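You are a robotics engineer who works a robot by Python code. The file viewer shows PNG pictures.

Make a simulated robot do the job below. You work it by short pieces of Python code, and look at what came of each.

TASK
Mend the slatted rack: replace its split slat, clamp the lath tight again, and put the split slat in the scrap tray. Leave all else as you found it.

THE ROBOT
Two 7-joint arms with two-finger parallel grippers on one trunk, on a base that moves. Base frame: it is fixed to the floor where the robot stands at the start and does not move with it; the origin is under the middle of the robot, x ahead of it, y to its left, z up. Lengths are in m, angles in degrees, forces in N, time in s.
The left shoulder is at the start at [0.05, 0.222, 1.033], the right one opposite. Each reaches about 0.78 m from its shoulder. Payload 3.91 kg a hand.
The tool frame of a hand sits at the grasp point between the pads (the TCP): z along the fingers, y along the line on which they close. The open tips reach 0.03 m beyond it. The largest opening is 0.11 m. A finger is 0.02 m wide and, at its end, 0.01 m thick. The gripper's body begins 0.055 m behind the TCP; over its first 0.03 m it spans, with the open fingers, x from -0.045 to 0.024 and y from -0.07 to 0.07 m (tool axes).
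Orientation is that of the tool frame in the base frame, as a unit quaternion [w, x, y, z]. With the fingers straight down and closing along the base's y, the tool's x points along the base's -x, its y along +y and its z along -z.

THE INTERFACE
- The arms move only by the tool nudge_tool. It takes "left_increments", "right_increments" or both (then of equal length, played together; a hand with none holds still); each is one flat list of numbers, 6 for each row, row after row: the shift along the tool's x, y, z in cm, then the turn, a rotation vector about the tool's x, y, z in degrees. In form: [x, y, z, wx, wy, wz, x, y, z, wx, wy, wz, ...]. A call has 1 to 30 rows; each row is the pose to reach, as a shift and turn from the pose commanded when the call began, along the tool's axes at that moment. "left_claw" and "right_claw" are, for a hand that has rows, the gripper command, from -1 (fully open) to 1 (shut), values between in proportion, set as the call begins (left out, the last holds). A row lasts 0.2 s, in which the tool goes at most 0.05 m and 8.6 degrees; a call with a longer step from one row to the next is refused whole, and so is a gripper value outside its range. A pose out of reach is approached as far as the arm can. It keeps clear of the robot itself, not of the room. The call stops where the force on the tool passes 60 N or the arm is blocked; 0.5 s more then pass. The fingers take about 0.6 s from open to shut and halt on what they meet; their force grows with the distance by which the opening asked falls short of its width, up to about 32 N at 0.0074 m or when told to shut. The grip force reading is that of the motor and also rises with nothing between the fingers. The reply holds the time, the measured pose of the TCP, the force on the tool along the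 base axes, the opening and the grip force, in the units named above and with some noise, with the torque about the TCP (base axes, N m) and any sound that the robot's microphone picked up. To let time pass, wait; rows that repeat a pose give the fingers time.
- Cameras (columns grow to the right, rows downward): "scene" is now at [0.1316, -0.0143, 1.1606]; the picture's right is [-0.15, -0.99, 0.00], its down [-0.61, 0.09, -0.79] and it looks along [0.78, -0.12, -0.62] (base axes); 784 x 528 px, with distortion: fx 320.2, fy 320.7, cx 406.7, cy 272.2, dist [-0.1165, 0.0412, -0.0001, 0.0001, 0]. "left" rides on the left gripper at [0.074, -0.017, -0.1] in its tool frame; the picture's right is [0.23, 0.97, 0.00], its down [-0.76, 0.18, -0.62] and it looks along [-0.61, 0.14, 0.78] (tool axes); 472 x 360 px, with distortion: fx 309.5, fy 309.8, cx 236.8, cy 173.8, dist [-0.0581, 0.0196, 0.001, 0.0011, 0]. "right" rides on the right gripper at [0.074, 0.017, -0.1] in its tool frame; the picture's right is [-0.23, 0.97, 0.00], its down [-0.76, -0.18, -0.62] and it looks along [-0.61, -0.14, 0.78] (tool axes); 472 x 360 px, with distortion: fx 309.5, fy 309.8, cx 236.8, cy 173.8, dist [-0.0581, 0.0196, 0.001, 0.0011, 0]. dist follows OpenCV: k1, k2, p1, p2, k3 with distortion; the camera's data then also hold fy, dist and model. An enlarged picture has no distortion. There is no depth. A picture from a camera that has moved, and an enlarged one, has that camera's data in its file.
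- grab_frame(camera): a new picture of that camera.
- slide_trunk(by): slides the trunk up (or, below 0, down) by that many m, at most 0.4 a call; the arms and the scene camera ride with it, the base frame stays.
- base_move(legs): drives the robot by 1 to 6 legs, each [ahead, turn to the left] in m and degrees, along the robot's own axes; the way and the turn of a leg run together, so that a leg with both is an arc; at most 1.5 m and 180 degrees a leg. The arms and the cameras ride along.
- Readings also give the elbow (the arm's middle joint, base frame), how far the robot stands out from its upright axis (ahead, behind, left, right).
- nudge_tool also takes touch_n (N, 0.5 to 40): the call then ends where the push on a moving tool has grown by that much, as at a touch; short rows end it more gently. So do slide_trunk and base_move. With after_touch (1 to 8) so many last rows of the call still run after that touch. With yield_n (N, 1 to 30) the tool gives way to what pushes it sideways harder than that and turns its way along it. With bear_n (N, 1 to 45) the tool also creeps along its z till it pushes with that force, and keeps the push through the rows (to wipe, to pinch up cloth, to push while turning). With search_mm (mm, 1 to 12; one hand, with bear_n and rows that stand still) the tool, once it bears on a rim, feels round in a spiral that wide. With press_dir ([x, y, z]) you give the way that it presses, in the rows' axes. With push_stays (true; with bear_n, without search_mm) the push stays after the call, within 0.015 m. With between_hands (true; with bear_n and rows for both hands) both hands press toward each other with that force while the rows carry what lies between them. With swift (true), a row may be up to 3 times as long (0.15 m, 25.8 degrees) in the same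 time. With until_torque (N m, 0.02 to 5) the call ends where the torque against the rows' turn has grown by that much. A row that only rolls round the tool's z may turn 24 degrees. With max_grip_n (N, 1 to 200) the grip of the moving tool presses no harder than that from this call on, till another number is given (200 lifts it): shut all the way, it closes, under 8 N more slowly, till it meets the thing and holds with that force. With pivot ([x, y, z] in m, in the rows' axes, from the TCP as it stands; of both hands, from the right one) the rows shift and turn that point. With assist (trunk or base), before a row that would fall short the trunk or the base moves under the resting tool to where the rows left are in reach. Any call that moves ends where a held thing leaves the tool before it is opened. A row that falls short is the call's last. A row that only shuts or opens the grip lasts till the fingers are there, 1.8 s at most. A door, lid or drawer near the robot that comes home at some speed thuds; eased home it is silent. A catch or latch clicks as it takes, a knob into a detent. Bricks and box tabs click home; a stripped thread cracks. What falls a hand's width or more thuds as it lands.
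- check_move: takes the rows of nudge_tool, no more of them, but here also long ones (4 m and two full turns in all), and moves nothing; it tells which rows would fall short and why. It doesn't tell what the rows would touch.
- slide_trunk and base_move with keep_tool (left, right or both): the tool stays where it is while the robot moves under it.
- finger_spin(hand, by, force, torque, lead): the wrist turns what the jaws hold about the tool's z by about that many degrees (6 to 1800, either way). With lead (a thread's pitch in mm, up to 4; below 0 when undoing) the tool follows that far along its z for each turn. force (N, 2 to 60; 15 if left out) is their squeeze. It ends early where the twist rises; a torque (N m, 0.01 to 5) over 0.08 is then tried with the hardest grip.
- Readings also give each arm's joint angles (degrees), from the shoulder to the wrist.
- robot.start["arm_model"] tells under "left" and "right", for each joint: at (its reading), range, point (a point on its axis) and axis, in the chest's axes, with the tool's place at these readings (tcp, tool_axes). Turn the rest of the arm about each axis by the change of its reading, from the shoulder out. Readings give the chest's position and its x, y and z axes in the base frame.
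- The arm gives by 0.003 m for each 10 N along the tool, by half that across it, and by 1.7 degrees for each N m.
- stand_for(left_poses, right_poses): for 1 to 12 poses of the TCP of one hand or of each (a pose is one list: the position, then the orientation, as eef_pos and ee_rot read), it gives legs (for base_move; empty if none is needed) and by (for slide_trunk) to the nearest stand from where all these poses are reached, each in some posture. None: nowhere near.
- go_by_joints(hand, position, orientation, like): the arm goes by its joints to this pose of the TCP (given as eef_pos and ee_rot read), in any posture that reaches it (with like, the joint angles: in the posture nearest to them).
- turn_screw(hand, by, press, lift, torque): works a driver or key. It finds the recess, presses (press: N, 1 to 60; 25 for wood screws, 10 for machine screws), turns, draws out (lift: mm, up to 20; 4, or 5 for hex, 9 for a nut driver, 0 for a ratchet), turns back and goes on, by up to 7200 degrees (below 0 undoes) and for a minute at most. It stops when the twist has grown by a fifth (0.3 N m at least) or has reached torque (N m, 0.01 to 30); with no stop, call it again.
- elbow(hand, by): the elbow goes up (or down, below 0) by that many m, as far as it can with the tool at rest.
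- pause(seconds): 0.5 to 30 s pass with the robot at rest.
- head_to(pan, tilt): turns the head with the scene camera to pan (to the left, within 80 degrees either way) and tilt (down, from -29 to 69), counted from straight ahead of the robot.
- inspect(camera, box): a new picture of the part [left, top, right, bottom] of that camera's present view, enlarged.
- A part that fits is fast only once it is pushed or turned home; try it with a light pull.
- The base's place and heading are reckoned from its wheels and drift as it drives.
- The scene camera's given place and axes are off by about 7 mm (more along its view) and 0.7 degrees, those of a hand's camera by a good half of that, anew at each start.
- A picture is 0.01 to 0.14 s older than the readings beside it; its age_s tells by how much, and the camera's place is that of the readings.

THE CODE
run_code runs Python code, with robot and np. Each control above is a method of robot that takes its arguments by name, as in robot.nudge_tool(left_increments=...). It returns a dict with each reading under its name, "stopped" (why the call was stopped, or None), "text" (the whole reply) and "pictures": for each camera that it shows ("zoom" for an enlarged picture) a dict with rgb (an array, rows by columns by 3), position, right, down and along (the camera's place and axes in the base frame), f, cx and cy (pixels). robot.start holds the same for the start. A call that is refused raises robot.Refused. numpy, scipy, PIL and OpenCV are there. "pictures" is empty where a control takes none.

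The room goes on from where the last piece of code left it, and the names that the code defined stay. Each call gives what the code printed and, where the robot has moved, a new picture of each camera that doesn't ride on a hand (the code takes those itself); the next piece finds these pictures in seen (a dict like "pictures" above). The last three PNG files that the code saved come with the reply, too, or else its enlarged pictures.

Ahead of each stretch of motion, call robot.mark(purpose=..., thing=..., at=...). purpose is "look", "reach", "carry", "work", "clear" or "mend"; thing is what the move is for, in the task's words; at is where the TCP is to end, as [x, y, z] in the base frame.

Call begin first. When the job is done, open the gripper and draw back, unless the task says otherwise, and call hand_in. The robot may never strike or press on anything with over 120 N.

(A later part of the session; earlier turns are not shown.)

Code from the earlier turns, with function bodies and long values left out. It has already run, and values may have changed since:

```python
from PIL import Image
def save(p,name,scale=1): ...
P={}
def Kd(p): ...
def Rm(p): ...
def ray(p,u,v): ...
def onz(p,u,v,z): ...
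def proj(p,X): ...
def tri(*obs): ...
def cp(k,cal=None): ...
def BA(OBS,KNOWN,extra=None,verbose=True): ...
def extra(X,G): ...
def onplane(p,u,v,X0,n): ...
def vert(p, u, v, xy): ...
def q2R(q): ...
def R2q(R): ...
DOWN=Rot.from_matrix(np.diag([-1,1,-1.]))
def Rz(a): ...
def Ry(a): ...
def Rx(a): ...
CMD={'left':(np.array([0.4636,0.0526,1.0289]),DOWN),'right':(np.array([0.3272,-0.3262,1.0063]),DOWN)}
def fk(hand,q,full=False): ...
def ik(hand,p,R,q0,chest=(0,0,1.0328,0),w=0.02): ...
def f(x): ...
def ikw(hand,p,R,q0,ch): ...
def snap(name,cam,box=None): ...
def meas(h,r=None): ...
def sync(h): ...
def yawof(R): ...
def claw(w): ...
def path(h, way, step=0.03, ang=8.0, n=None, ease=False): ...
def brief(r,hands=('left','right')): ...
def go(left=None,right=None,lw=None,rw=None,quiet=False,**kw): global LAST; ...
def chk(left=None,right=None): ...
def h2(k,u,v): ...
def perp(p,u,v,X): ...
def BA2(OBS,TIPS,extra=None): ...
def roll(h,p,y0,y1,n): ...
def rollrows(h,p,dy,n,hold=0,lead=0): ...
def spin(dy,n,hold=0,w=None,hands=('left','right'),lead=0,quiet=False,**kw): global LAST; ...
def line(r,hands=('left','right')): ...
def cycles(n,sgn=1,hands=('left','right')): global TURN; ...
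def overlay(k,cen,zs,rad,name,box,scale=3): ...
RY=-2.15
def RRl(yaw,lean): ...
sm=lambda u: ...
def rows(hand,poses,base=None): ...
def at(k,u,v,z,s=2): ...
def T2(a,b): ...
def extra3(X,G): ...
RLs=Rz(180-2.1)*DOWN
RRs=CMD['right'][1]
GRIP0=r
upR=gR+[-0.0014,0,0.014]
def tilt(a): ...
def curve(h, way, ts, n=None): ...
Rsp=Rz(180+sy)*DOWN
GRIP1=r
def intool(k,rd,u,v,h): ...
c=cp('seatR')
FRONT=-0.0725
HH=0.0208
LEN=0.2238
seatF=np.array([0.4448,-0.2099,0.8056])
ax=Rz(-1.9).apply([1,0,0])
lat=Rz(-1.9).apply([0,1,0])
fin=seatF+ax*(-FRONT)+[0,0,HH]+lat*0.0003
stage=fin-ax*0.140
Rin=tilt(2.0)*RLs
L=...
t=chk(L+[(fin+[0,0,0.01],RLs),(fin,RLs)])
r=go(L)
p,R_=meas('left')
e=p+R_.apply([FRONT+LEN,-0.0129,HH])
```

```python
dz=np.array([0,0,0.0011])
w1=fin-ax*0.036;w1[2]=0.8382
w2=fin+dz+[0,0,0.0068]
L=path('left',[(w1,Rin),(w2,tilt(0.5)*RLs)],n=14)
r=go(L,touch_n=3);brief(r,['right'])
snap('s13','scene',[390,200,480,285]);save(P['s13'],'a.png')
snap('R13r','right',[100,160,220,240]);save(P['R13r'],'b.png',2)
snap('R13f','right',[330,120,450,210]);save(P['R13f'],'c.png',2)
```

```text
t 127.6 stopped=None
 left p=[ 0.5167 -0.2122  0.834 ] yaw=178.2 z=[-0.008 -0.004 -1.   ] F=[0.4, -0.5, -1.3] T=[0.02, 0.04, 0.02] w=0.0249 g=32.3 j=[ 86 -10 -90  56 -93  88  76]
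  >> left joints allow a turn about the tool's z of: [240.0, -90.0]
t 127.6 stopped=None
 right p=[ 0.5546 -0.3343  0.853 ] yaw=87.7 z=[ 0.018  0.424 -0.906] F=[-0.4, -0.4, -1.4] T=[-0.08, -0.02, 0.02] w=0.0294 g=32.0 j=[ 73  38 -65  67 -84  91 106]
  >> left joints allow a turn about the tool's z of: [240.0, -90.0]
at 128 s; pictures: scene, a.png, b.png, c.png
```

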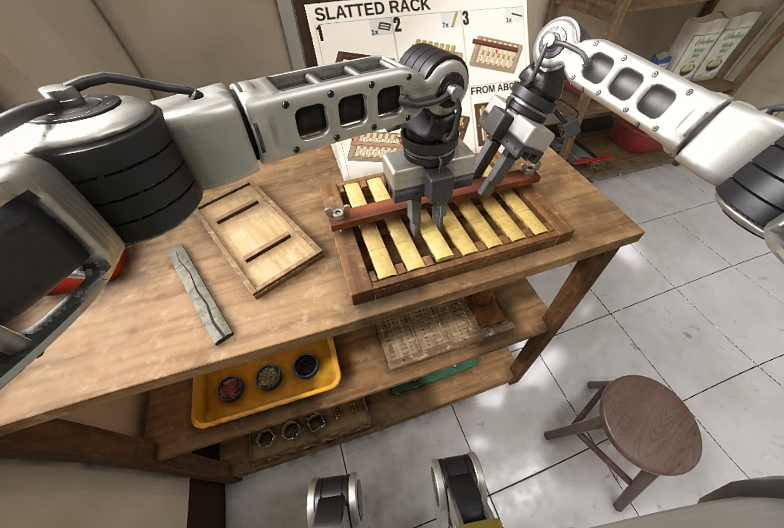

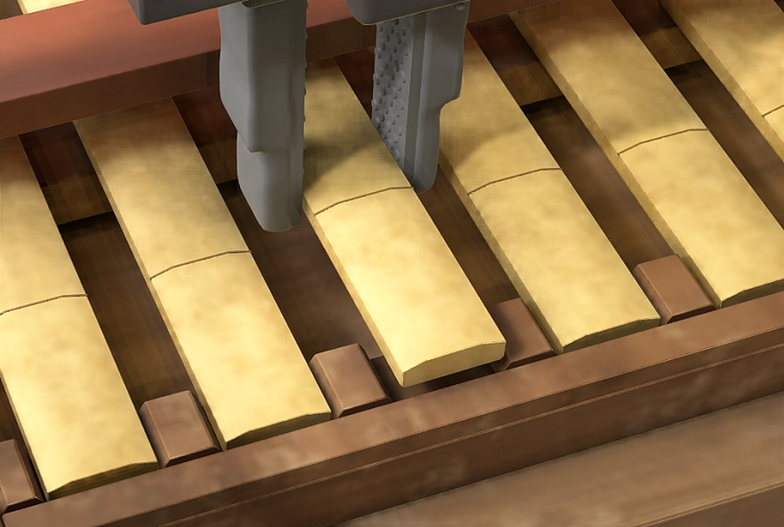

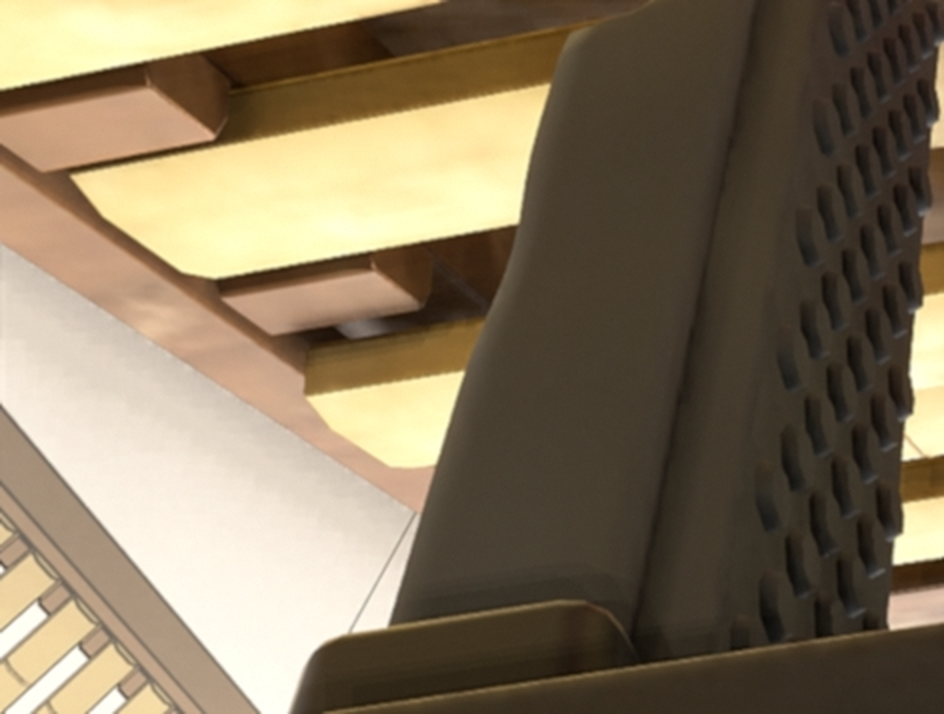

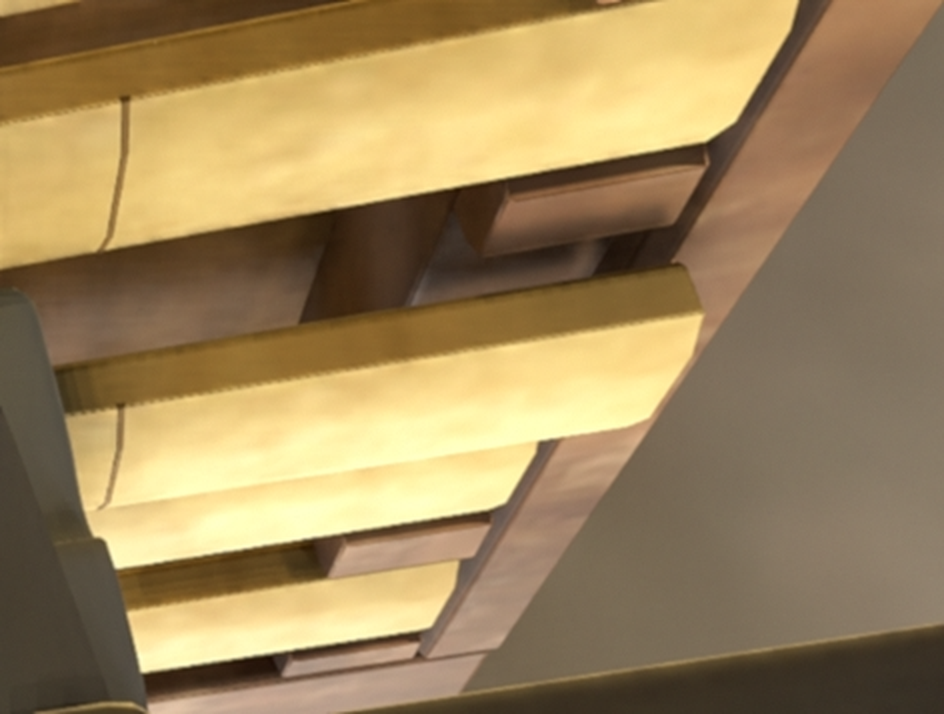

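```python
def T3(a,b): return tri((cp(a[0]),*h2(*a)[1:]),(cp(b[0]),*b[1:]))
nf=T3(('R13f',700,313),('s13',505,342));nn=T3(('R13f',121,404),('s13',411,188));n4=T3(('R13f',125,97),('s13',561,168));f4=T3(('R13f',709,142),('s13',562,346));f2=T3(('R13f',537,443),('s13',331,413))
for n,x in zip(['new FR','new nodeR','4 nodeR','4 FL','2 FR'],[nf,nn,n4,f4,f2]): print(n,x,round((x[0]-seatF)@ax,4),round((x[0]-seatF)@lat,4))
print(CMD['left'][0],meas('left')[0],fin)
c=cp('R13r')
for n,(u,v) in {'old':(300,390),'new':(305,394)}.items():
    x=onplane(c,*h2('',u,v)[1:],seatF-lat*0.0129,lat);print(n,x,(x-seatF)@ax)
x=onz(c,*h2('',71,176)[1:],0.8056);print('slat4 rear',x,(x-seatF)@ax,(x-seatF)@lat)
```

```text
new FR (array([ 0.444 , -0.223 ,  0.8144]), [0.0006, 0.0006]) -0.0004 -0.0131
new nodeR (array([ 0.4981, -0.2247,  0.8135]), [0.0002, 0.0002]) 0.0537 -0.013
4 nodeR (array([ 0.4981, -0.2675,  0.8046]), [0.0001, 0.0001]) 0.0552 -0.0558
4 FL (array([ 0.4445, -0.2394,  0.8051]), [0.0003, 0.0003]) 0.0007 -0.0295
2 FR (array([ 0.4467, -0.1798,  0.8067]), [0.0019, 0.0019]) 0.0009 0.0301
[ 0.5173 -0.212   0.8343] [ 0.5167 -0.2122  0.834 ] [ 0.5173 -0.212   0.8264]
old [ 0.6698 -0.2303  0.8109] 0.22554880646486142
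new [ 0.6692 -0.2303  0.8115] 0.22492329380892545
slat4 rear [ 0.6677 -0.2747  0.8056] 0.2249506438143362 -0.057335166982343186
at 128 s; pictures: none, as the robot has not moved
```

```python
a=CMD['left'][0]+ax*0.0011+lat*0.0002
L=path('left',[(a-[0,0,0.0015],tilt(0.1)*RLs),(a-[0,0,0.011],tilt(0.1)*RLs)],n=7)
r=go(L,touch_n=2.5)
snap('s14','scene',[390,200,480,285]);save(P['s14'],'a.png')
snap('R14r','right',[100,160,220,240]);save(P['R14r'],'b.png',2)
snap('R14f','right',[330,120,450,210]);save(P['R14f'],'c.png',2)
```

```text
t 129.6 stopped=stopped in row 7 (left hand): the force on the tool changed by as much as was asked; the commanded pose now lies on the row's line, as far along as the tool got
 left p=[ 0.518  -0.2119  0.8249] yaw=178.3 z=[ 0.002  0.002 -1.   ] F=[-0.2, 0.7, -0.3] T=[0.01, -0.04, 0.05] w=0.0249 g=32.4 j=[ 85 -10 -91  55 -94  87  76]
  >> left joints allow a turn about the tool's z of: [240.0, -90.0]
  >> stopped in row 7 (left hand): the force on the tool changed by as much as was asked; the commanded pose now lies on the row's line, as far along as the tool got
at 130 s; pictures: scene, a.png, b.png, c.png
```

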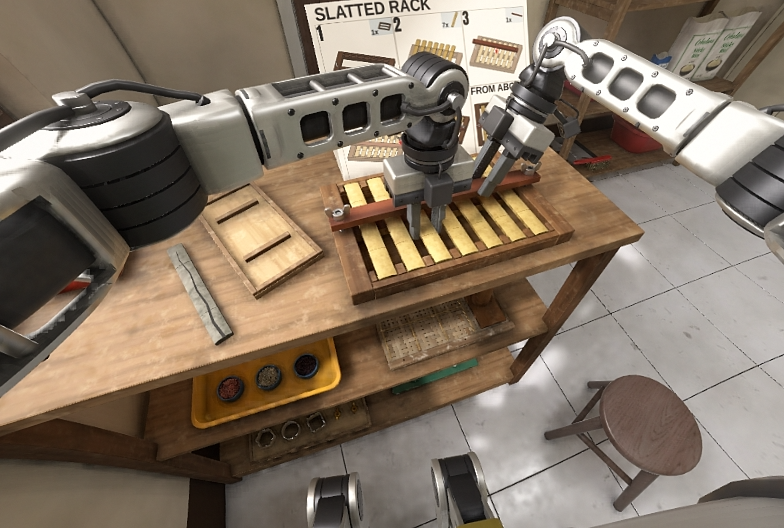

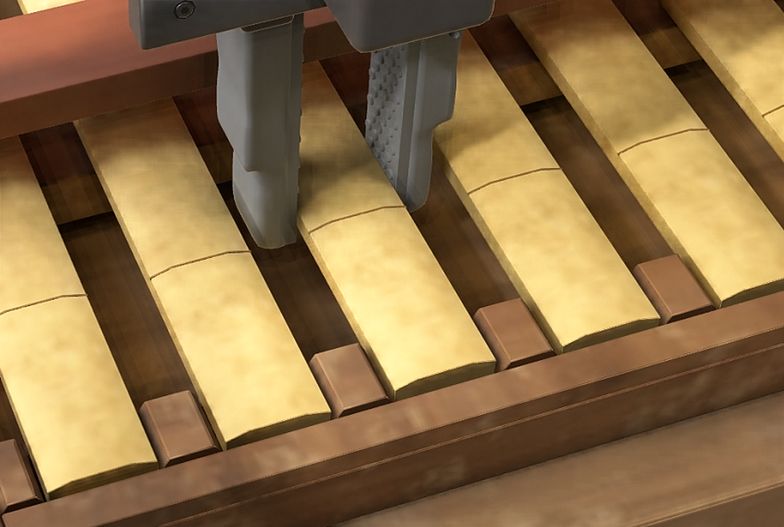

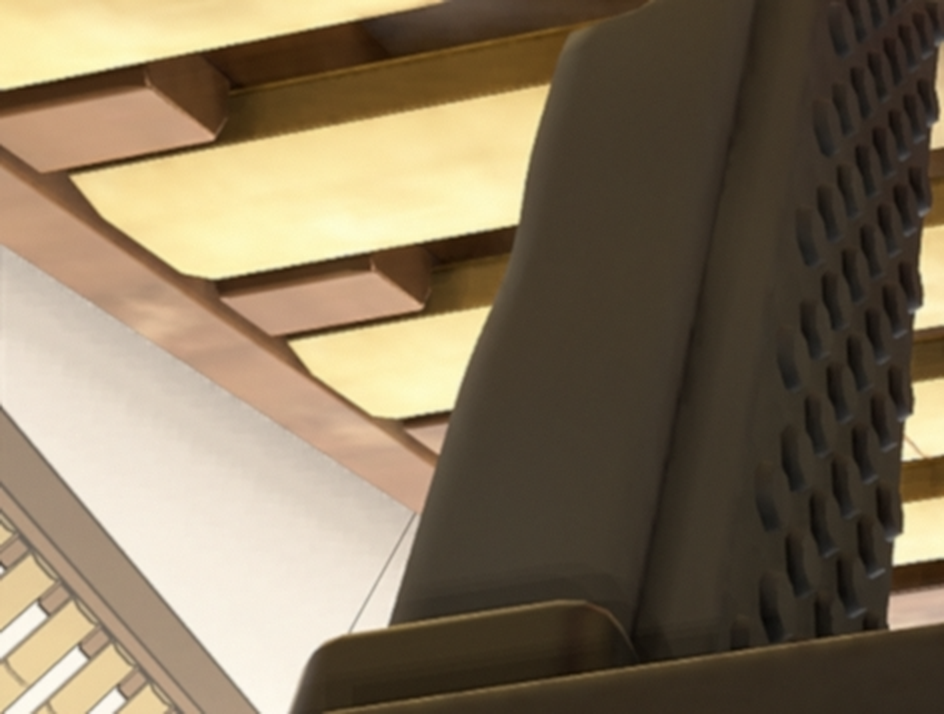

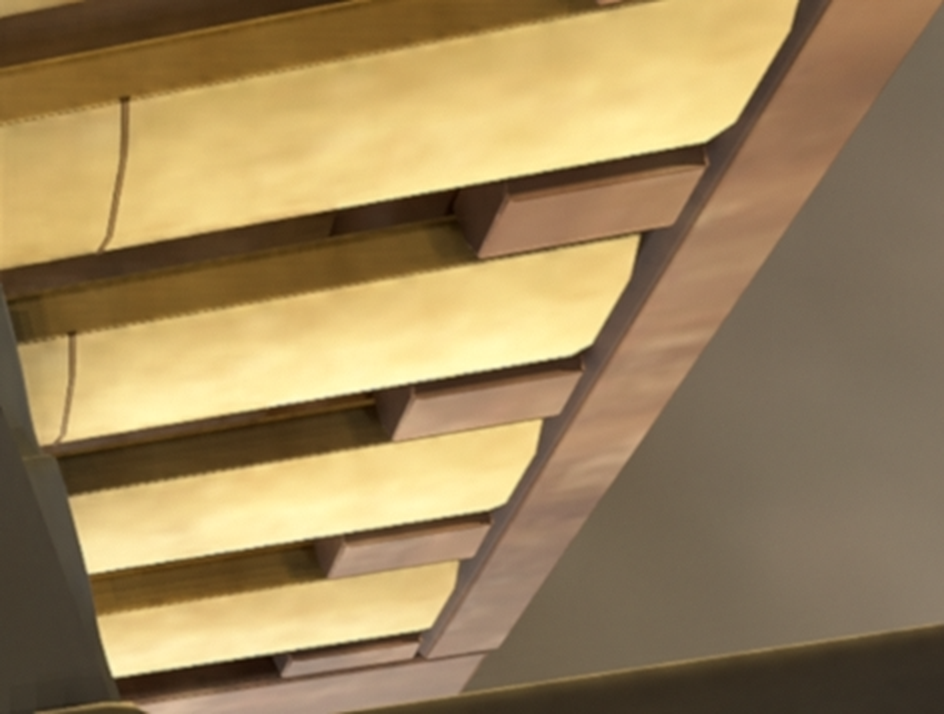

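```python
robot.mark(purpose="work",thing="lath",at=[0.5541,-0.335,0.840])
dn=upR+[-0.0003,0,-0.0145]
r=go(None,path('right',[(dn,RRs)],n=5),touch_n=4)
snap('s15l','scene',[305,185,385,250]);save(P['s15l'],'a.png')
snap('s15r','scene',[490,150,570,210]);save(P['s15r'],'b.png')
```

```text
t 130.9 stopped=None
 right p=[ 0.5542 -0.3352  0.84  ] yaw=87.7 z=[ 0.018  0.426 -0.905] F=[1.2, 0.6, 1.1] T=[-0.04, 0.02, 0.02] w=0.0294 g=32.3 j=[ 72  38 -66  67 -84  89 105]
  >> right joints allow a turn about the tool's z of: [70.0, -270.0]
at 131 s; pictures: scene, a.png, b.png
```

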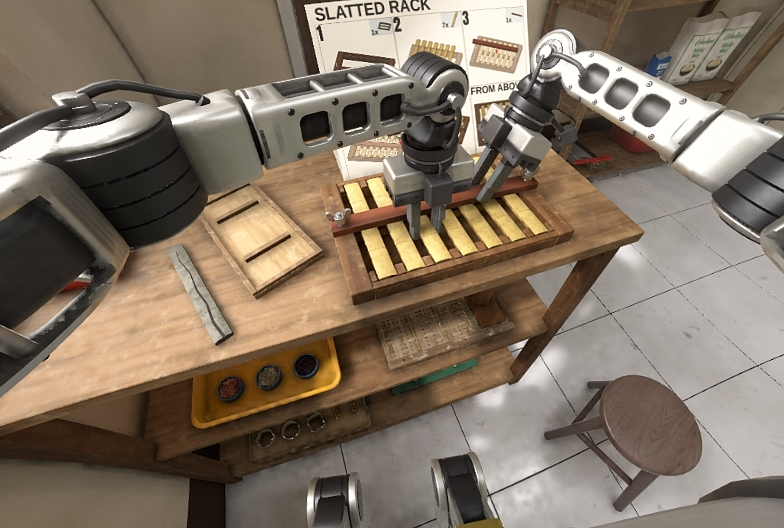

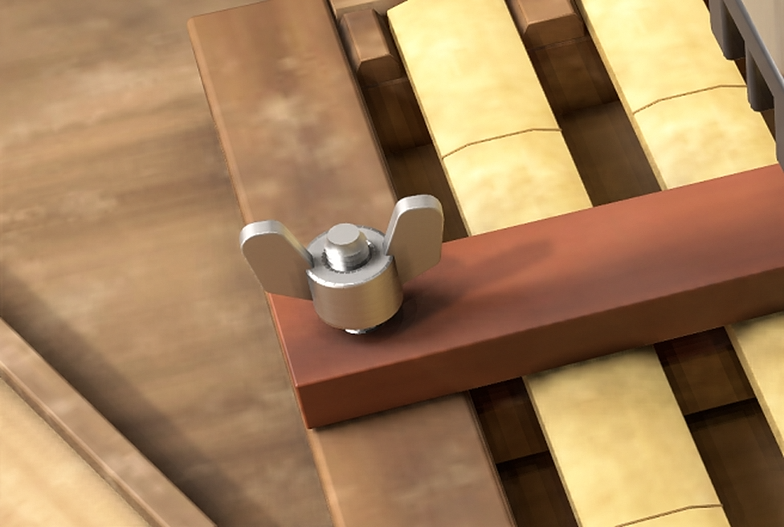

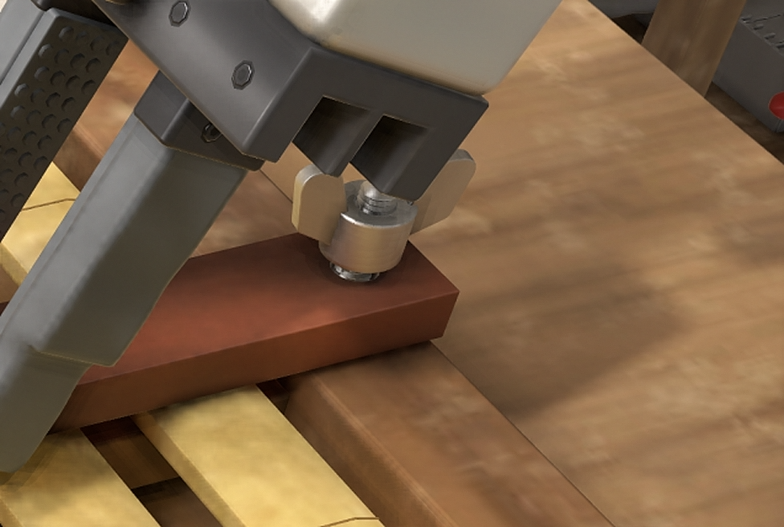

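```python
def wing(k,a,b,z):
    a,b=onz(cp(k),*a,z),onz(cp(k),*b,z);d=a-b;return (a+b)/2,np.degrees(np.arctan(-d[0]/d[1]))
wl=wing('s15l',(262,226),(419,200),0.8437);wr=wing('s15r',(311,171),(458,155),0.8437);print(wl,wr,onz(cp('s15l'),343,234,0.8393))
pl=CMD['left'][0];pr=CMD['right'][0]
hL=np.array([0.5622,-0.0898,0.882]);hR=np.array([0.5496,-0.4225,0.882])
yl=180+wl[1];yr=min(wr[1],-7)
N=15
L=[(pl,CMD['left'][1])]*2;R=[(pr,CMD['right'][1])]*2
for i in range(1,N+1):
    u=i/N
    yaw=RY-270+(yr-RY+270)*np.clip((u-0.17)/0.83,0,1)
    s=sm((u-0.12)/0.5)
    p=pr+(hR-pr)*s; p[2]=pr[2]+(0.886-pr[2])*sm(u/0.4)+(hR[2]-0.886)*sm((u-0.7)/0.3)
    R.append((p,RRl(yaw,25*(1-sm((u-0.08)/0.42)))))
    s=sm((u-0.2)/0.6)
    p=pl+(hL-pl)*s; p[2]=pl[2]+(0.886-pl[2])*sm(u/0.45)+(hL[2]-0.886)*sm((u-0.75)/0.25)
    L.append((p,Rz(178+(yl-178)*s)*DOWN))
for a,b in zip(L,R): print(a[0],b[0],b[1].apply([0,0,1]).round(2),(b[0]+b[1].apply([0.074,0.017,-0.1])).round(3))
rr_=np.array(rows('right',R)).reshape(-1,6);print(np.linalg.norm(np.diff(rr_[:,3:],axis=0),axis=1).round(1))
t=chk(L,R)
```

```text
(array([ 0.5632, -0.09  ,  0.8437]), np.float64(-7.803849655018221)) (array([ 0.5511, -0.4212,  0.8437]), np.float64(-12.1328695233577)) [ 0.5625 -0.0894  0.8393]
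[ 0.518  -0.2119  0.8249] [ 0.5528 -0.335   0.8373] [ 0.02  0.42 -0.91] [ 0.532 -0.444  0.897]
[ 0.518  -0.2119  0.8249] [ 0.5528 -0.335   0.8373] [ 0.02  0.42 -0.91] [ 0.532 -0.444  0.897]
[ 0.518  -0.2119  0.8285] [ 0.5528 -0.335   0.8409] [ 0.02  0.42 -0.91] [ 0.532 -0.444  0.9  ]
[ 0.518  -0.2119  0.8378] [ 0.5528 -0.3352  0.8499] [ 0.02  0.4  -0.91] [ 0.532 -0.443  0.911]
[ 0.518  -0.2119  0.8504] [ 0.5526 -0.341   0.8617] [ 0.01  0.34 -0.94] [ 0.544 -0.446  0.93 ]
[ 0.5195 -0.2077  0.8638] [ 0.5521 -0.3532  0.8734] [ 0.01  0.25 -0.97] [ 0.571 -0.449  0.952]
[ 0.5236 -0.1965  0.8758] [ 0.5515 -0.3692  0.8824] [ 0.01  0.15 -0.99] [ 0.596 -0.445  0.972]
[ 0.5295 -0.1802  0.8839] [ 0.5509 -0.3866  0.886 ] [ 0.    0.06 -1.  ] [ 0.614 -0.434  0.983]
[ 0.5364 -0.161   0.886 ] [ 0.5503 -0.4029  0.886 ] [ 0.    0.01 -1.  ] [ 0.625 -0.42   0.986]
[ 0.5438 -0.1407  0.886 ] [ 0.5499 -0.4155  0.886 ] [ 0.  0. -1.] [ 0.625 -0.404  0.986]
[ 0.5507 -0.1215  0.886 ] [ 0.5496 -0.4221  0.886 ] [ 0.  0. -1.] [ 0.616 -0.385  0.986]
[ 0.5566 -0.1052  0.886 ] [ 0.5496 -0.4225  0.886 ] [ 0.  0. -1.] [ 0.598 -0.364  0.986]
[ 0.5607 -0.094   0.886 ] [ 0.5496 -0.4225  0.8859] [ 0.  0. -1.] [ 0.574 -0.351  0.986]
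[ 0.5622 -0.0898  0.8856] [ 0.5496 -0.4225  0.885 ] [ 0.  0. -1.] [ 0.547 -0.347  0.985]
[ 0.5622 -0.0898  0.8842] [ 0.5496 -0.4225  0.8837] [ 0.  0. -1.] [ 0.52  -0.353  0.984]
[ 0.5622 -0.0898  0.8827] [ 0.5496 -0.4225  0.8825] [ 0.  0. -1.] [ 0.497 -0.368  0.983]
[ 0.5622 -0.0898  0.882 ] [ 0.5496 -0.4225  0.882 ] [ 0.  0. -1.] [ 0.481 -0.39   0.982]
[ 0.   0.   1.1 10.2 21.6 21.7 21.5 21.2 21.1 21.2 21.3 21.4 21.7 22.1
 23.  24.7]
every row is in reach
at 131 s; pictures: scene
```

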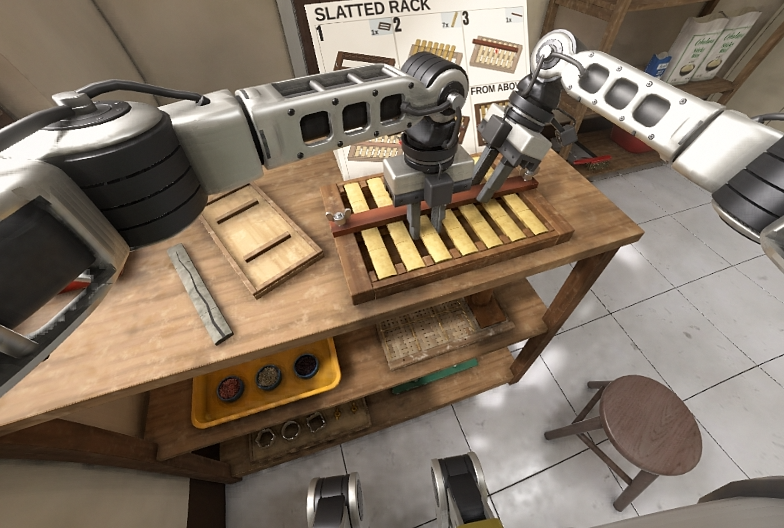

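```python
robot.mark(purpose="reach",thing="wing nuts of the lath",at=[float(x) for x in hL])
r=go(L,R,lw=0.033,rw=0.048,swift=True)
snap('L16a','left',[145,70,315,200]);snap('R16a','right',[160,70,330,200])
save(P['L16a'],'a.png',2);save(P['R16a'],'b.png',2)
snap('s16','scene',[365,160,500,290]);save(P['s16'],'c.png')
```

```text
t 135.1 stopped=None
 left p=[ 0.5627 -0.0903  0.8817] yaw=171.9 z=[-0.004 -0.006 -1.   ] F=[-0.7, -0.4, -0.3] T=[-0.02, 0.04, -0.05] w=0.0329 g=0.1 j=[ 90  14 -87  76 -90  92  67]
 right p=[ 0.5505 -0.4221  0.8837] yaw=-12.1 z=[ 0.004  0.002 -1.   ] F=[0.1, 0.4, -0.3] T=[-0.02, 0.02, -0.02] w=0.0482 g=0.0 j=[  86   41  -79   67  -96   96 -156]
  >> left joints allow a turn about the tool's z of: [230.0, -100.0]
  >> right joints allow a turn about the tool's z of: [330.0, -10.0]
at 135 s; pictures: scene, a.png, b.png, c.png
```

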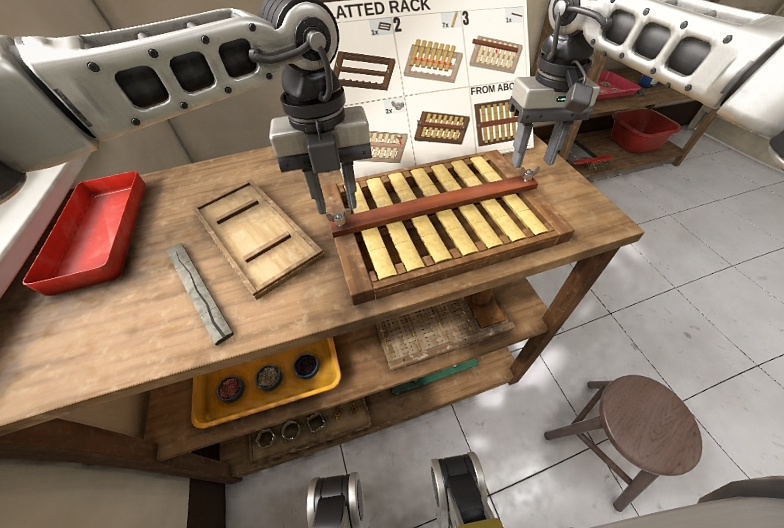

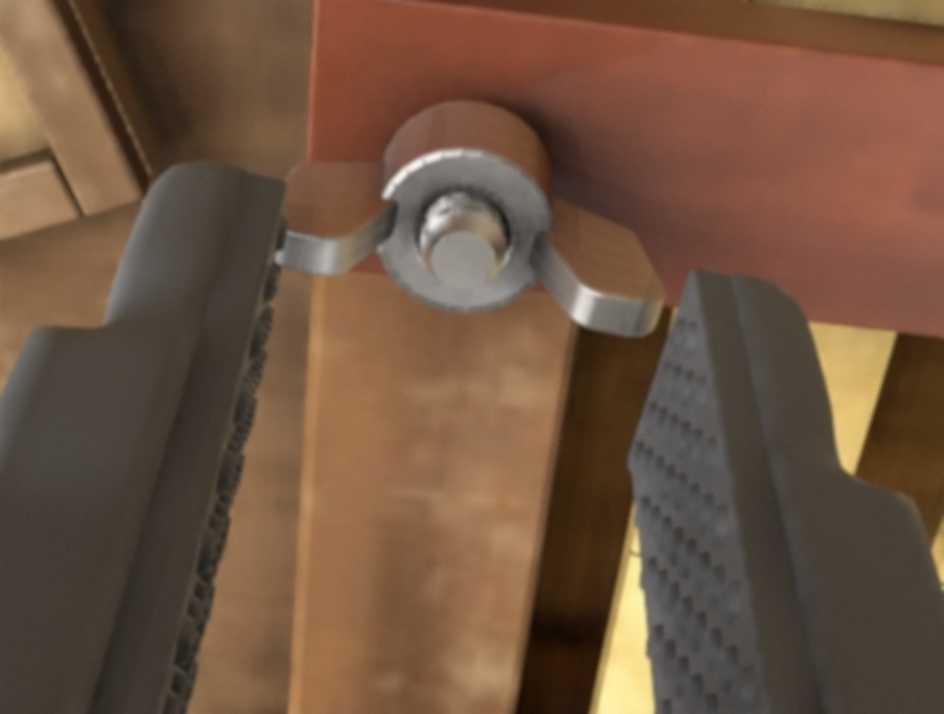

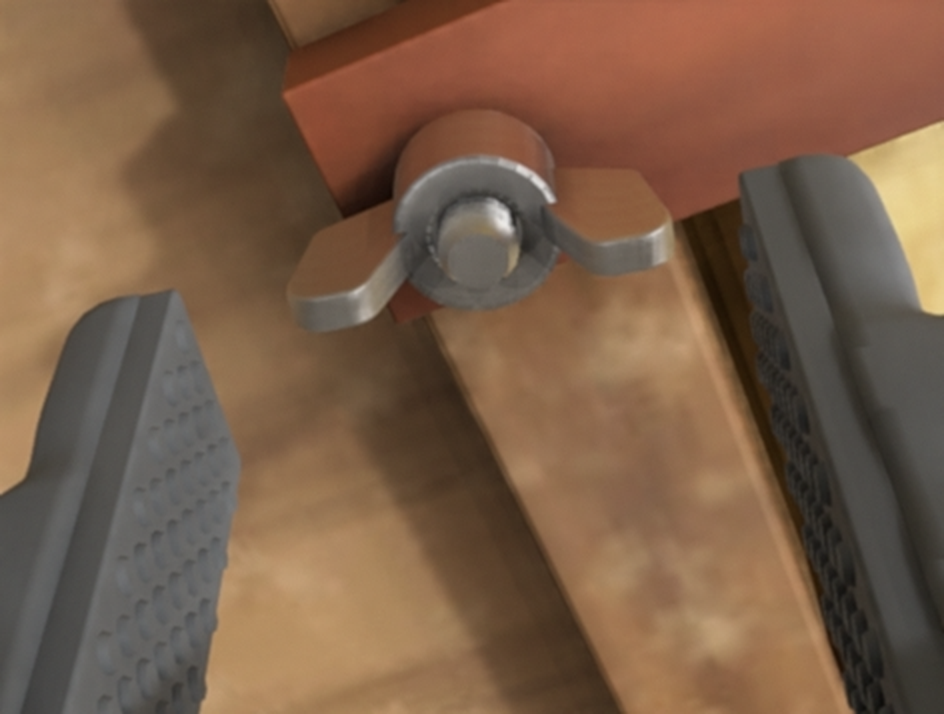

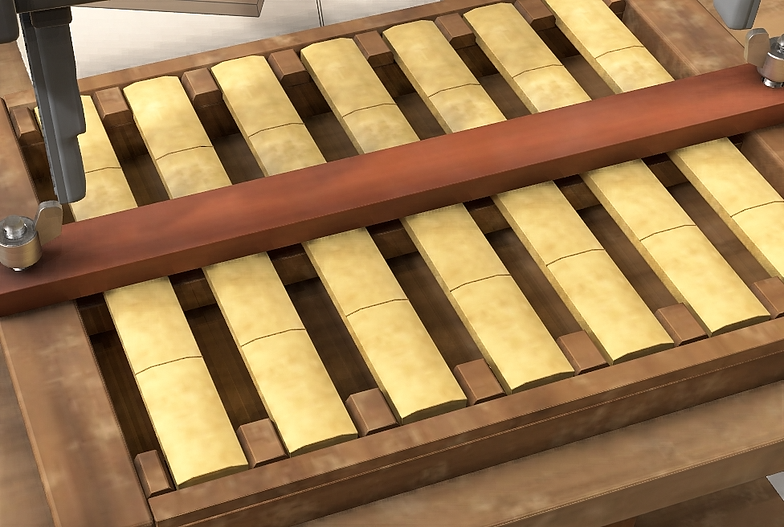

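```python
print(at('L16a',463,258,0.8393),at('R16a',477,261,0.8393))
for k,pp in (('L16a',[(308,256),(618,314)]),('R16a',[(331,310),(632,255)])):
    a,b=[at(k,*p,0.8437) for p in pp];d=a-b;print((a+b)/2,np.degrees(np.arctan(-d[0]/d[1])))
PP={'left':np.array([0.5623,-0.0896,0.8578]),'right':np.array([0.5494,-0.4225,0.8558])}
RL=Rz(yl)*DOWN;RR=Rz(yr)*DOWN
L=curve('left',[(np.r_[PP['left'][:2],0.879],RL),(PP['left'],RL)],[2,6]);R=curve('right',[(np.r_[PP['right'][:2],0.876],RR),(PP['right'],RR)],[2,6])
r=go(L,R,lw=0.047,rw=0.047,touch_n=4)
snap('a','left',[145,85,315,215]);save(P['a'],'a.png');snap('b','right',[160,85,330,215]);save(P['b'],'b.png')
```

```text
[ 0.5609 -0.0905  0.8393] [ 0.5514 -0.4211  0.8393]
[ 0.5605 -0.0907  0.8437] -7.1072525318998485
[ 0.5514 -0.4209  0.8437] -13.433250364044587
t 136.9 stopped=None
 left p=[ 0.5632 -0.09    0.8577] yaw=171.9 z=[-0.004 -0.006 -1.   ] F=[-0.2, -0.9, -0.8] T=[0.0, -0.02, 0.01] w=0.0467 g=0.1 j=[ 88  14 -89  76 -92  90  67]
 right p=[ 0.5507 -0.4209  0.858 ] yaw=-12.1 z=[ 0.004  0.002 -1.   ] F=[1.2, -0.3, 0.7] T=[0.01, -0.01, -0.01] w=0.0470 g=0.0 j=[  83   41  -80   66  -97   93 -156]
  >> left joints allow a turn about the tool's z of: [230.0, -100.0]
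  >> right joints allow a turn about the tool's z of: [330.0, -10.0]
at 137 s; pictures: scene, a.png, b.png
```

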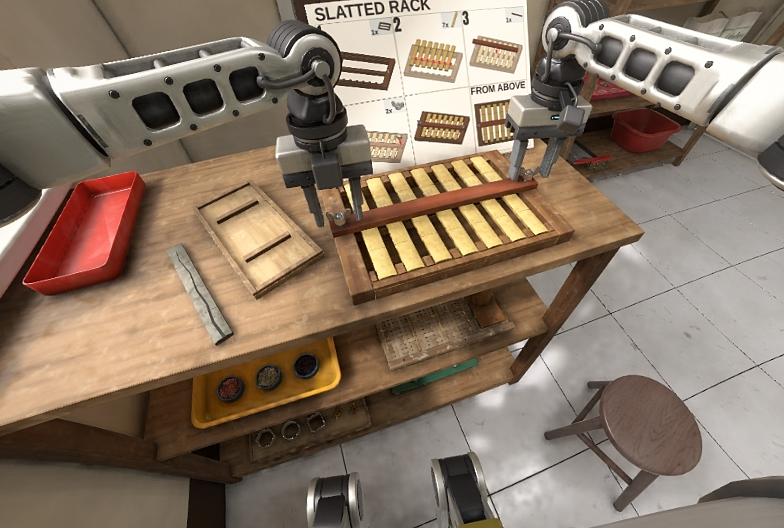

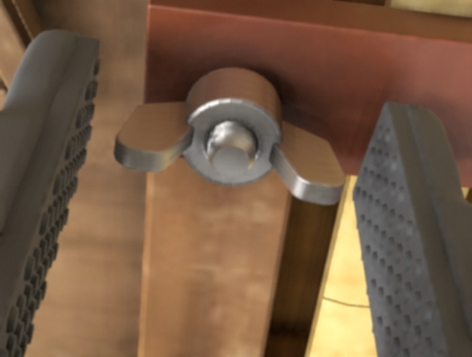

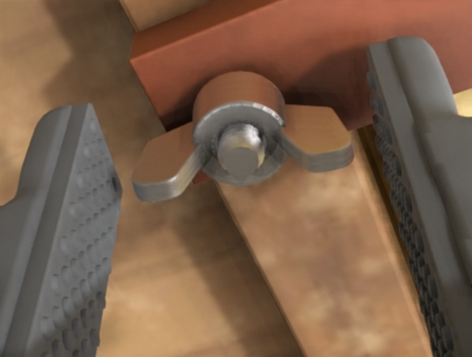

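```python
PP['left']=PP['left']+[-0.0008,0,0];PP['right']=PP['right']+[0,-0.0002,0]
robot.mark(purpose="work",thing="wing nuts of the lath",at=[0.562,-0.09,0.8525])
r=go([(PP['left'],RL)]*2,[(PP['right'],RR)]*2,lw=0.030,rw=0.030)
r=spin(-180,10,lead=-0.0012,until_torque=0.25)
TT=180
def gaps():
    snap('gl','scene',[315,198,365,236]);snap('gr_','scene',[504,158,554,196])
    Image.fromarray(np.hstack([P['gl']['rgb'],P['gr_']['rgb']])).save('g.png')
gaps()
snap('a','left',[145,85,315,215]);save(P['a'],'a.png');snap('b','right',[160,85,330,215]);save(P['b'],'b.png')
```

```text
t 137.6 stopped=None
 left p=[ 0.563  -0.09    0.8577] yaw=171.9 z=[-0.002 -0.006 -1.   ] F=[2.7, -2.0, 0.3] T=[0.04, 0.0, -0.04] w=0.0361 g=25.3 j=[ 88  14 -89  76 -92  90  67]
 right p=[ 0.5508 -0.4205  0.8581] yaw=-11.9 z=[ 0.004  0.002 -1.   ] F=[-0.6, 2.3, 0.6] T=[-0.06, 0.0, -0.06] w=0.0363 g=25.8 j=[  83   41  -80   67  -97   93 -156]
  >> left joints allow a turn about the tool's z of: [240.0, -100.0]
  >> right joints allow a turn about the tool's z of: [330.0, -10.0]
t 140.2 stopped=None
 left p=[ 0.5612 -0.089   0.8563] yaw=-8.0 z=[-0.002  0.    -1.   ] F=[1.3, -1.5, 2.9] T=[0.04, -0.02, -0.02] w=0.0361 g=25.6 j=[  88   14  -90   77  -92   89 -112]
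 right p=[ 0.5508 -0.4206  0.8575] yaw=167.8 z=[-0.    -0.002 -1.   ] F=[2.0, 0.5, 2.9] T=[0.0, -0.02, 0.03] w=0.0362 g=25.3 j=[  79   40  -73   67 -102   96   24]
  >> left joints allow a turn about the tool's z of: [50.0, -280.0]
  >> right joints allow a turn about the tool's z of: [150.0, -190.0]
at 140 s; pictures: scene, g.png, a.png, b.png
```

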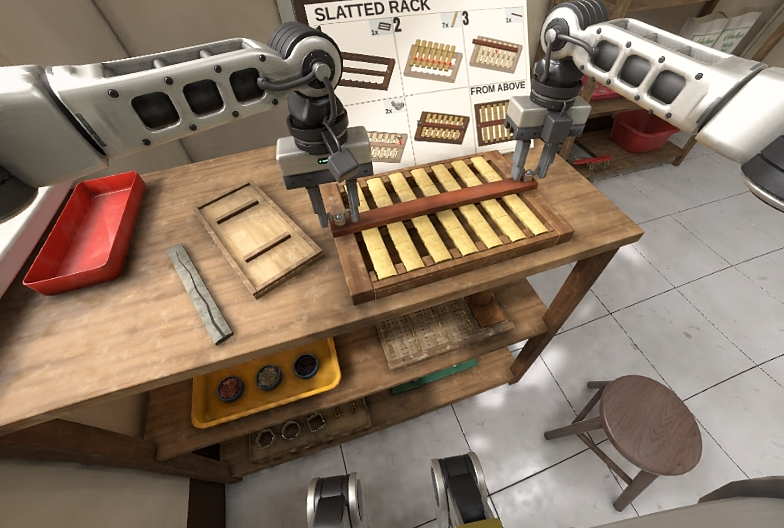

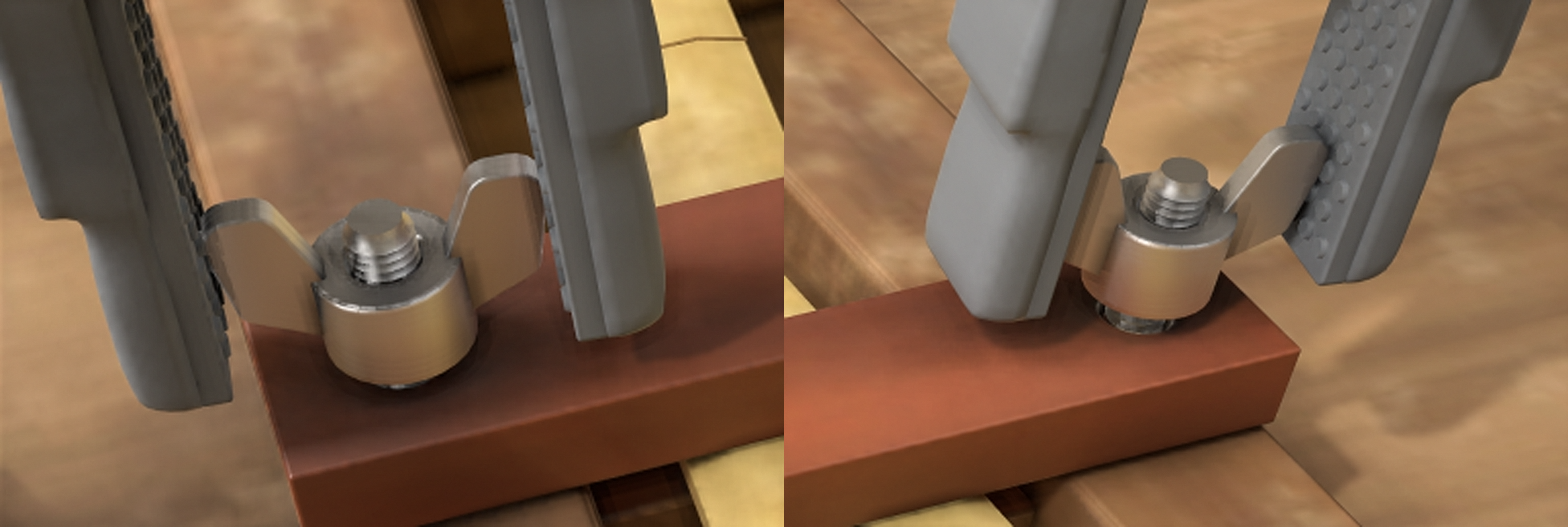

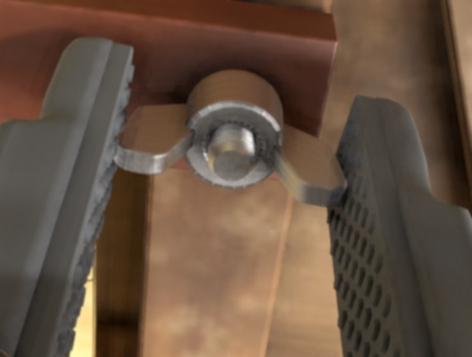

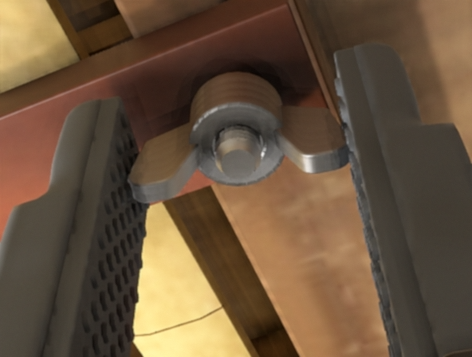

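```python
def gapm(k,top,bot):
    c=cp(k);s=onz(c,*top,0.8393);d=s[:2]-c['position'][:2];d/=np.linalg.norm(d)
    return s,round((vert(c,*bot,s[:2]-d*0.0085)[2]-0.818)*1000,1)
print(gapm('gl',(375,216),(398,385)),gapm('gr_',(1184-784,170),(1143-784,319)))
print('before',gapm('s15l',(343,234),(355,329)))
def tight_cycles(n,hands=('left','right'),ut=0.25,nrow=8):
    global TT
    for i in range(n):
        for h in hands: PP[h]=PP[h]+[0,0,0.0003]
        r=spin(180,8,hold=1,w=0.047,quiet=True,hands=hands); print(' back',line(r,hands))
        if r['stopped']: brief(r);break
        r=spin(-180,nrow,hold=2,w=0.030,lead=-0.000925,quiet=True,hands=hands,until_torque=ut);TT+=180; print(TT,r['t'],line(r,hands))
        bad=r['stopped'] or any(abs(r[h+'_gripper_width']-0.036)>0.0015 or np.linalg.norm(r[h+'_ft_force'])>12 or abs(r[h+'_torque'][2])>0.15 for h in hands) or 'sound' in r['text']
        if bad: brief(r);break
    gaps()
tight_cycles(2)
```

```text
(array([ 0.5624, -0.0898,  0.8393]), np.float64(4.3)) (array([ 0.5505, -0.4225,  0.8393]), np.float64(4.3))
before (array([ 0.5625, -0.0894,  0.8393]), np.float64(5.4))
 back [-0.3  0.8 -0.7] F[0.8, -0.5, 0.1] Tz0.04 w0.0471 | [1.2 0.5 2.9] F[-0.3, -0.1, -0.4] Tz0.01 w0.0472 cz 1.059
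360 145.6 [ 1.4 -0.5  1.1] F[3.0, -1.6, 0.7] Tz0.02 w0.0363 | [0.7 0.2 2.1] F[-1.7, -0.4, 2.8] Tz0.00 w0.0363 cz 1.060
 back [ 1.  -0.4  0.8] F[0.0, -0.7, -1.1] Tz0.02 w0.0473 | [0.4 0.1 3. ] F[0.9, 0.1, 0.6] Tz0.04 w0.0473 cz 1.059
540 150.7 [ 0.8 -1.3 -0.3] F[-0.8, -0.5, -0.3] Tz0.03 w0.0362 | [0.1 0.5 1.7] F[-1.0, 1.0, -0.2] Tz0.06 w0.0363 cz 1.058
at 151 s; pictures: scene, g.png
```

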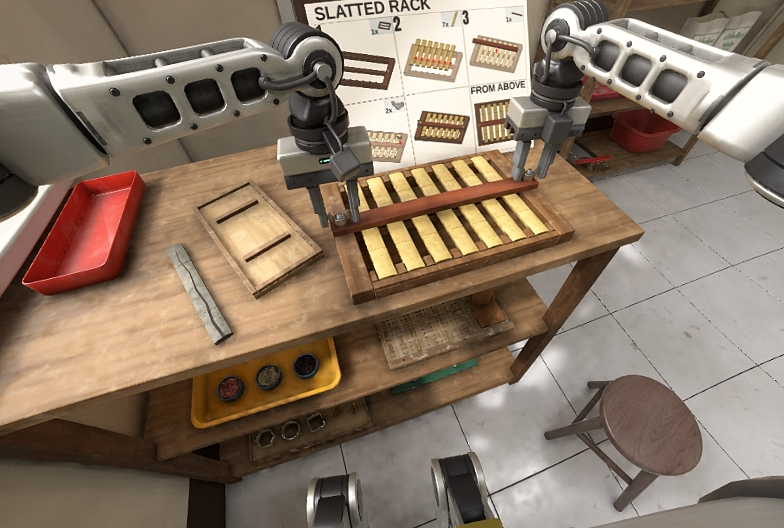

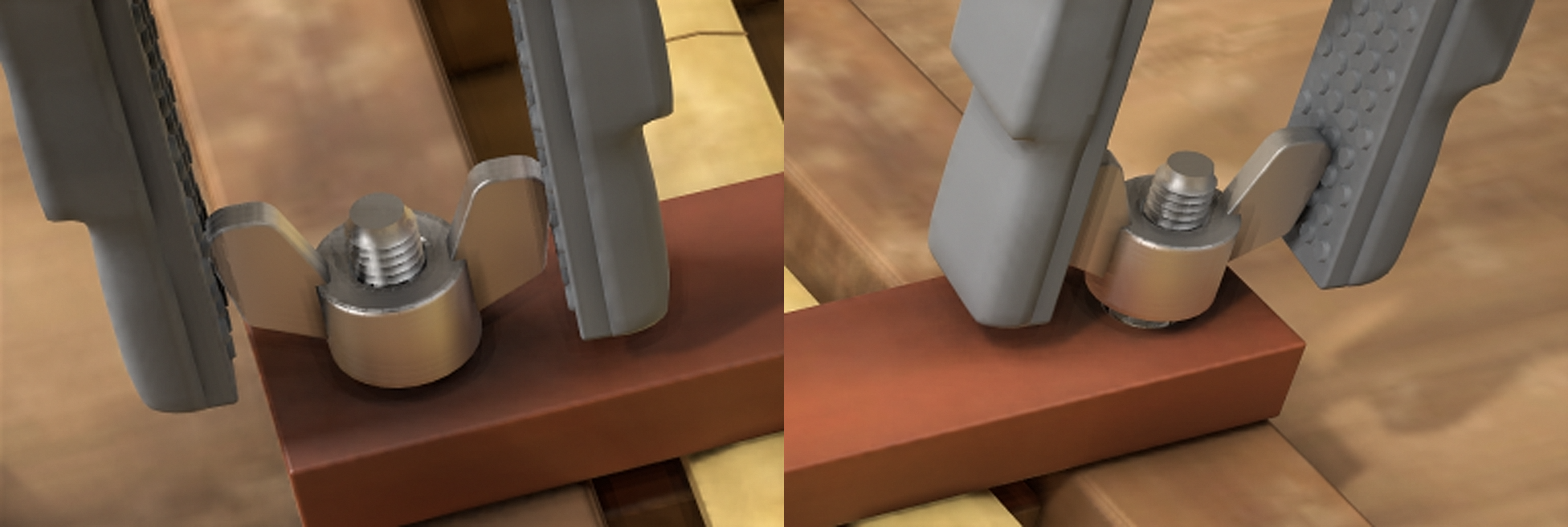

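```python
print(gapm('gl',(377,210),(403,388)),gapm('gr_',(1190-784,164),(1148-784,321)))
tight_cycles(4)
```

```text
(array([ 0.5623, -0.0901,  0.8393]), np.float64(3.0)) (array([ 0.5504, -0.4227,  0.8393]), np.float64(3.1))
 back [ 0.7 -0.9 -0.8] F[-0.3, -0.5, -0.1] Tz0.00 w0.0467 | [-0.2  0.2  1.3] F[0.1, -1.0, -0.1] Tz-0.01 w0.0470 cz 1.058
720 155.9 [ 0.6 -0.2  1.2] F[0.6, -1.7, -0.3] Tz0.01 w0.0363 | [-0.6  0.9  1.1] F[-0.9, 0.1, 0.5] Tz0.04 w0.0362 cz 1.058
 back [0.7 0.3 1.2] F[-0.7, -0.2, 0.0] Tz-0.01 w0.0473 | [0.9 0.9 2.9] F[1.0, 0.6, 0.5] Tz-0.03 w0.0473 cz 1.058
900 161.1 [ 0.5 -0.1  1.3] F[-0.5, -3.2, 0.3] Tz0.04 w0.0362 | [-0.4  0.5  2.1] F[0.1, 0.0, 0.4] Tz-0.04 w0.0362 cz 1.061
 back [ 0.8 -1.  -0.5] F[-0.5, -0.3, 0.5] Tz0.02 w0.0471 | [-0.1  0.6  1.3] F[0.6, -0.2, 0.1] Tz0.03 w0.0471 cz 1.061
1080 166.3 [ 0.7 -0.9 -0.4] F[0.9, -0.3, -0.4] Tz0.05 w0.0362 | [ 1.  -0.5  1.8] F[-0.6, 0.1, -0.1] Tz0.04 w0.0360 cz 1.061
 back [0.6 0.  0.3] F[-0.2, 0.0, 0.1] Tz0.00 w0.0474 | [ 0.8 -0.6  2. ] F[0.3, 0.1, -0.4] Tz-0.03 w0.0472 cz 1.067
1260 172.1 [ 0.2 -0.6 -0.7] F[0.0, -0.3, -0.4] Tz0.00 w0.0362 | [ 1.2 -0.4  2.4] F[-0.8, 0.1, 1.4] Tz-0.02 w0.0363 cz 1.067
at 172 s; pictures: scene, g.png
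```

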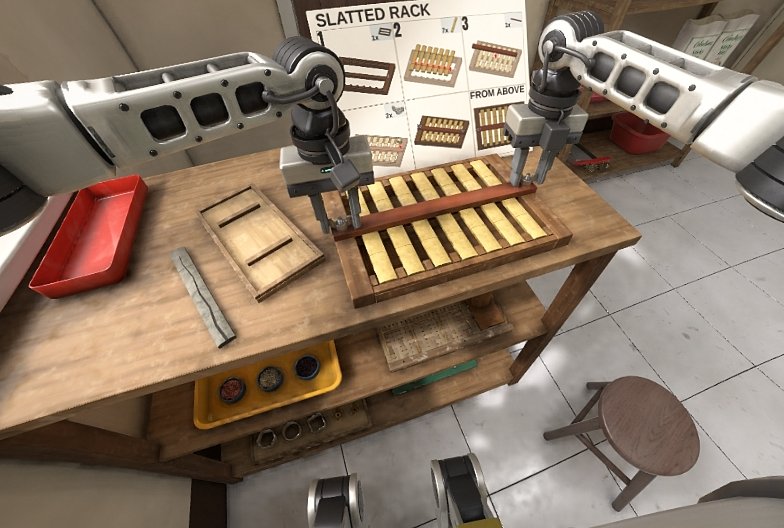

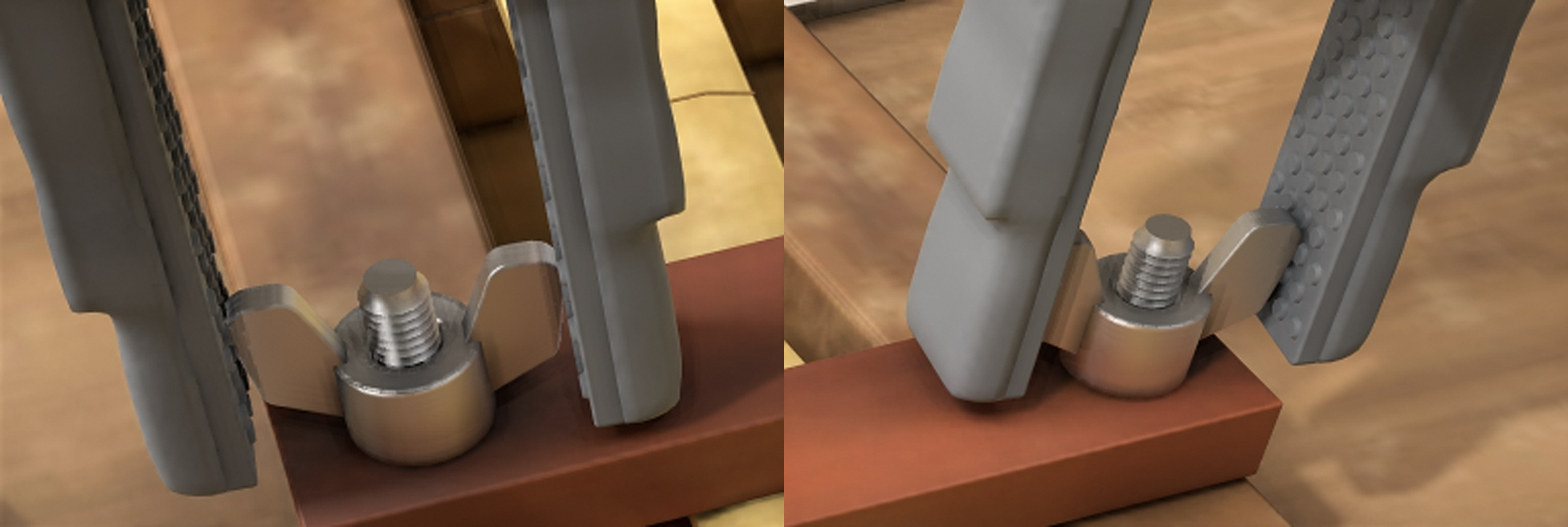

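```python
print(gapm('gl',(390,276),(418,466)),gapm('gr_',(1167-784,226),(1128-784,398)))
for h in PP: PP[h]=PP[h]+[0,0,0.0003]
r=spin(180,8,hold=1,w=0.047,quiet=True);print(line(r))
r=spin(-180,16,hold=2,w=0.0,lead=-0.000625,until_torque=0.25)
gaps()
```

```text
(array([ 0.5621, -0.0898,  0.8393]), np.float64(0.5)) (array([ 0.5505, -0.4226,  0.8393]), np.float64(0.5))
[ 0.1 -0.5 -0.7] F[0.4, -0.1, -0.3] Tz0.03 w0.0470 | [ 0.6 -0.9  1.6] F[-0.1, 0.2, -0.5] Tz-0.05 w0.0472 cz 1.067
t 179.6 stopped=None
 left p=[ 0.5621 -0.0903  0.8518] yaw=-8.0 z=[-0.002  0.    -1.   ] F=[-0.4, -1.1, 0.3] T=[0.04, 0.05, 0.12] w=0.0359 g=31.6 j=[  87   14  -90   76  -93   89 -113]
 right p=[ 0.5488 -0.4223  0.8526] yaw=167.9 z=[-0.    -0.002 -1.   ] F=[-0.4, -0.5, 1.1] T=[-0.01, 0.02, 0.08] w=0.0361 g=32.3 j=[  77   40  -71   67 -103   95   24]
  >> left joints allow a turn about the tool's z of: [60.0, -280.0]
  >> right joints allow a turn about the tool's z of: [150.0, -190.0]
at 180 s; pictures: scene, g.png
```

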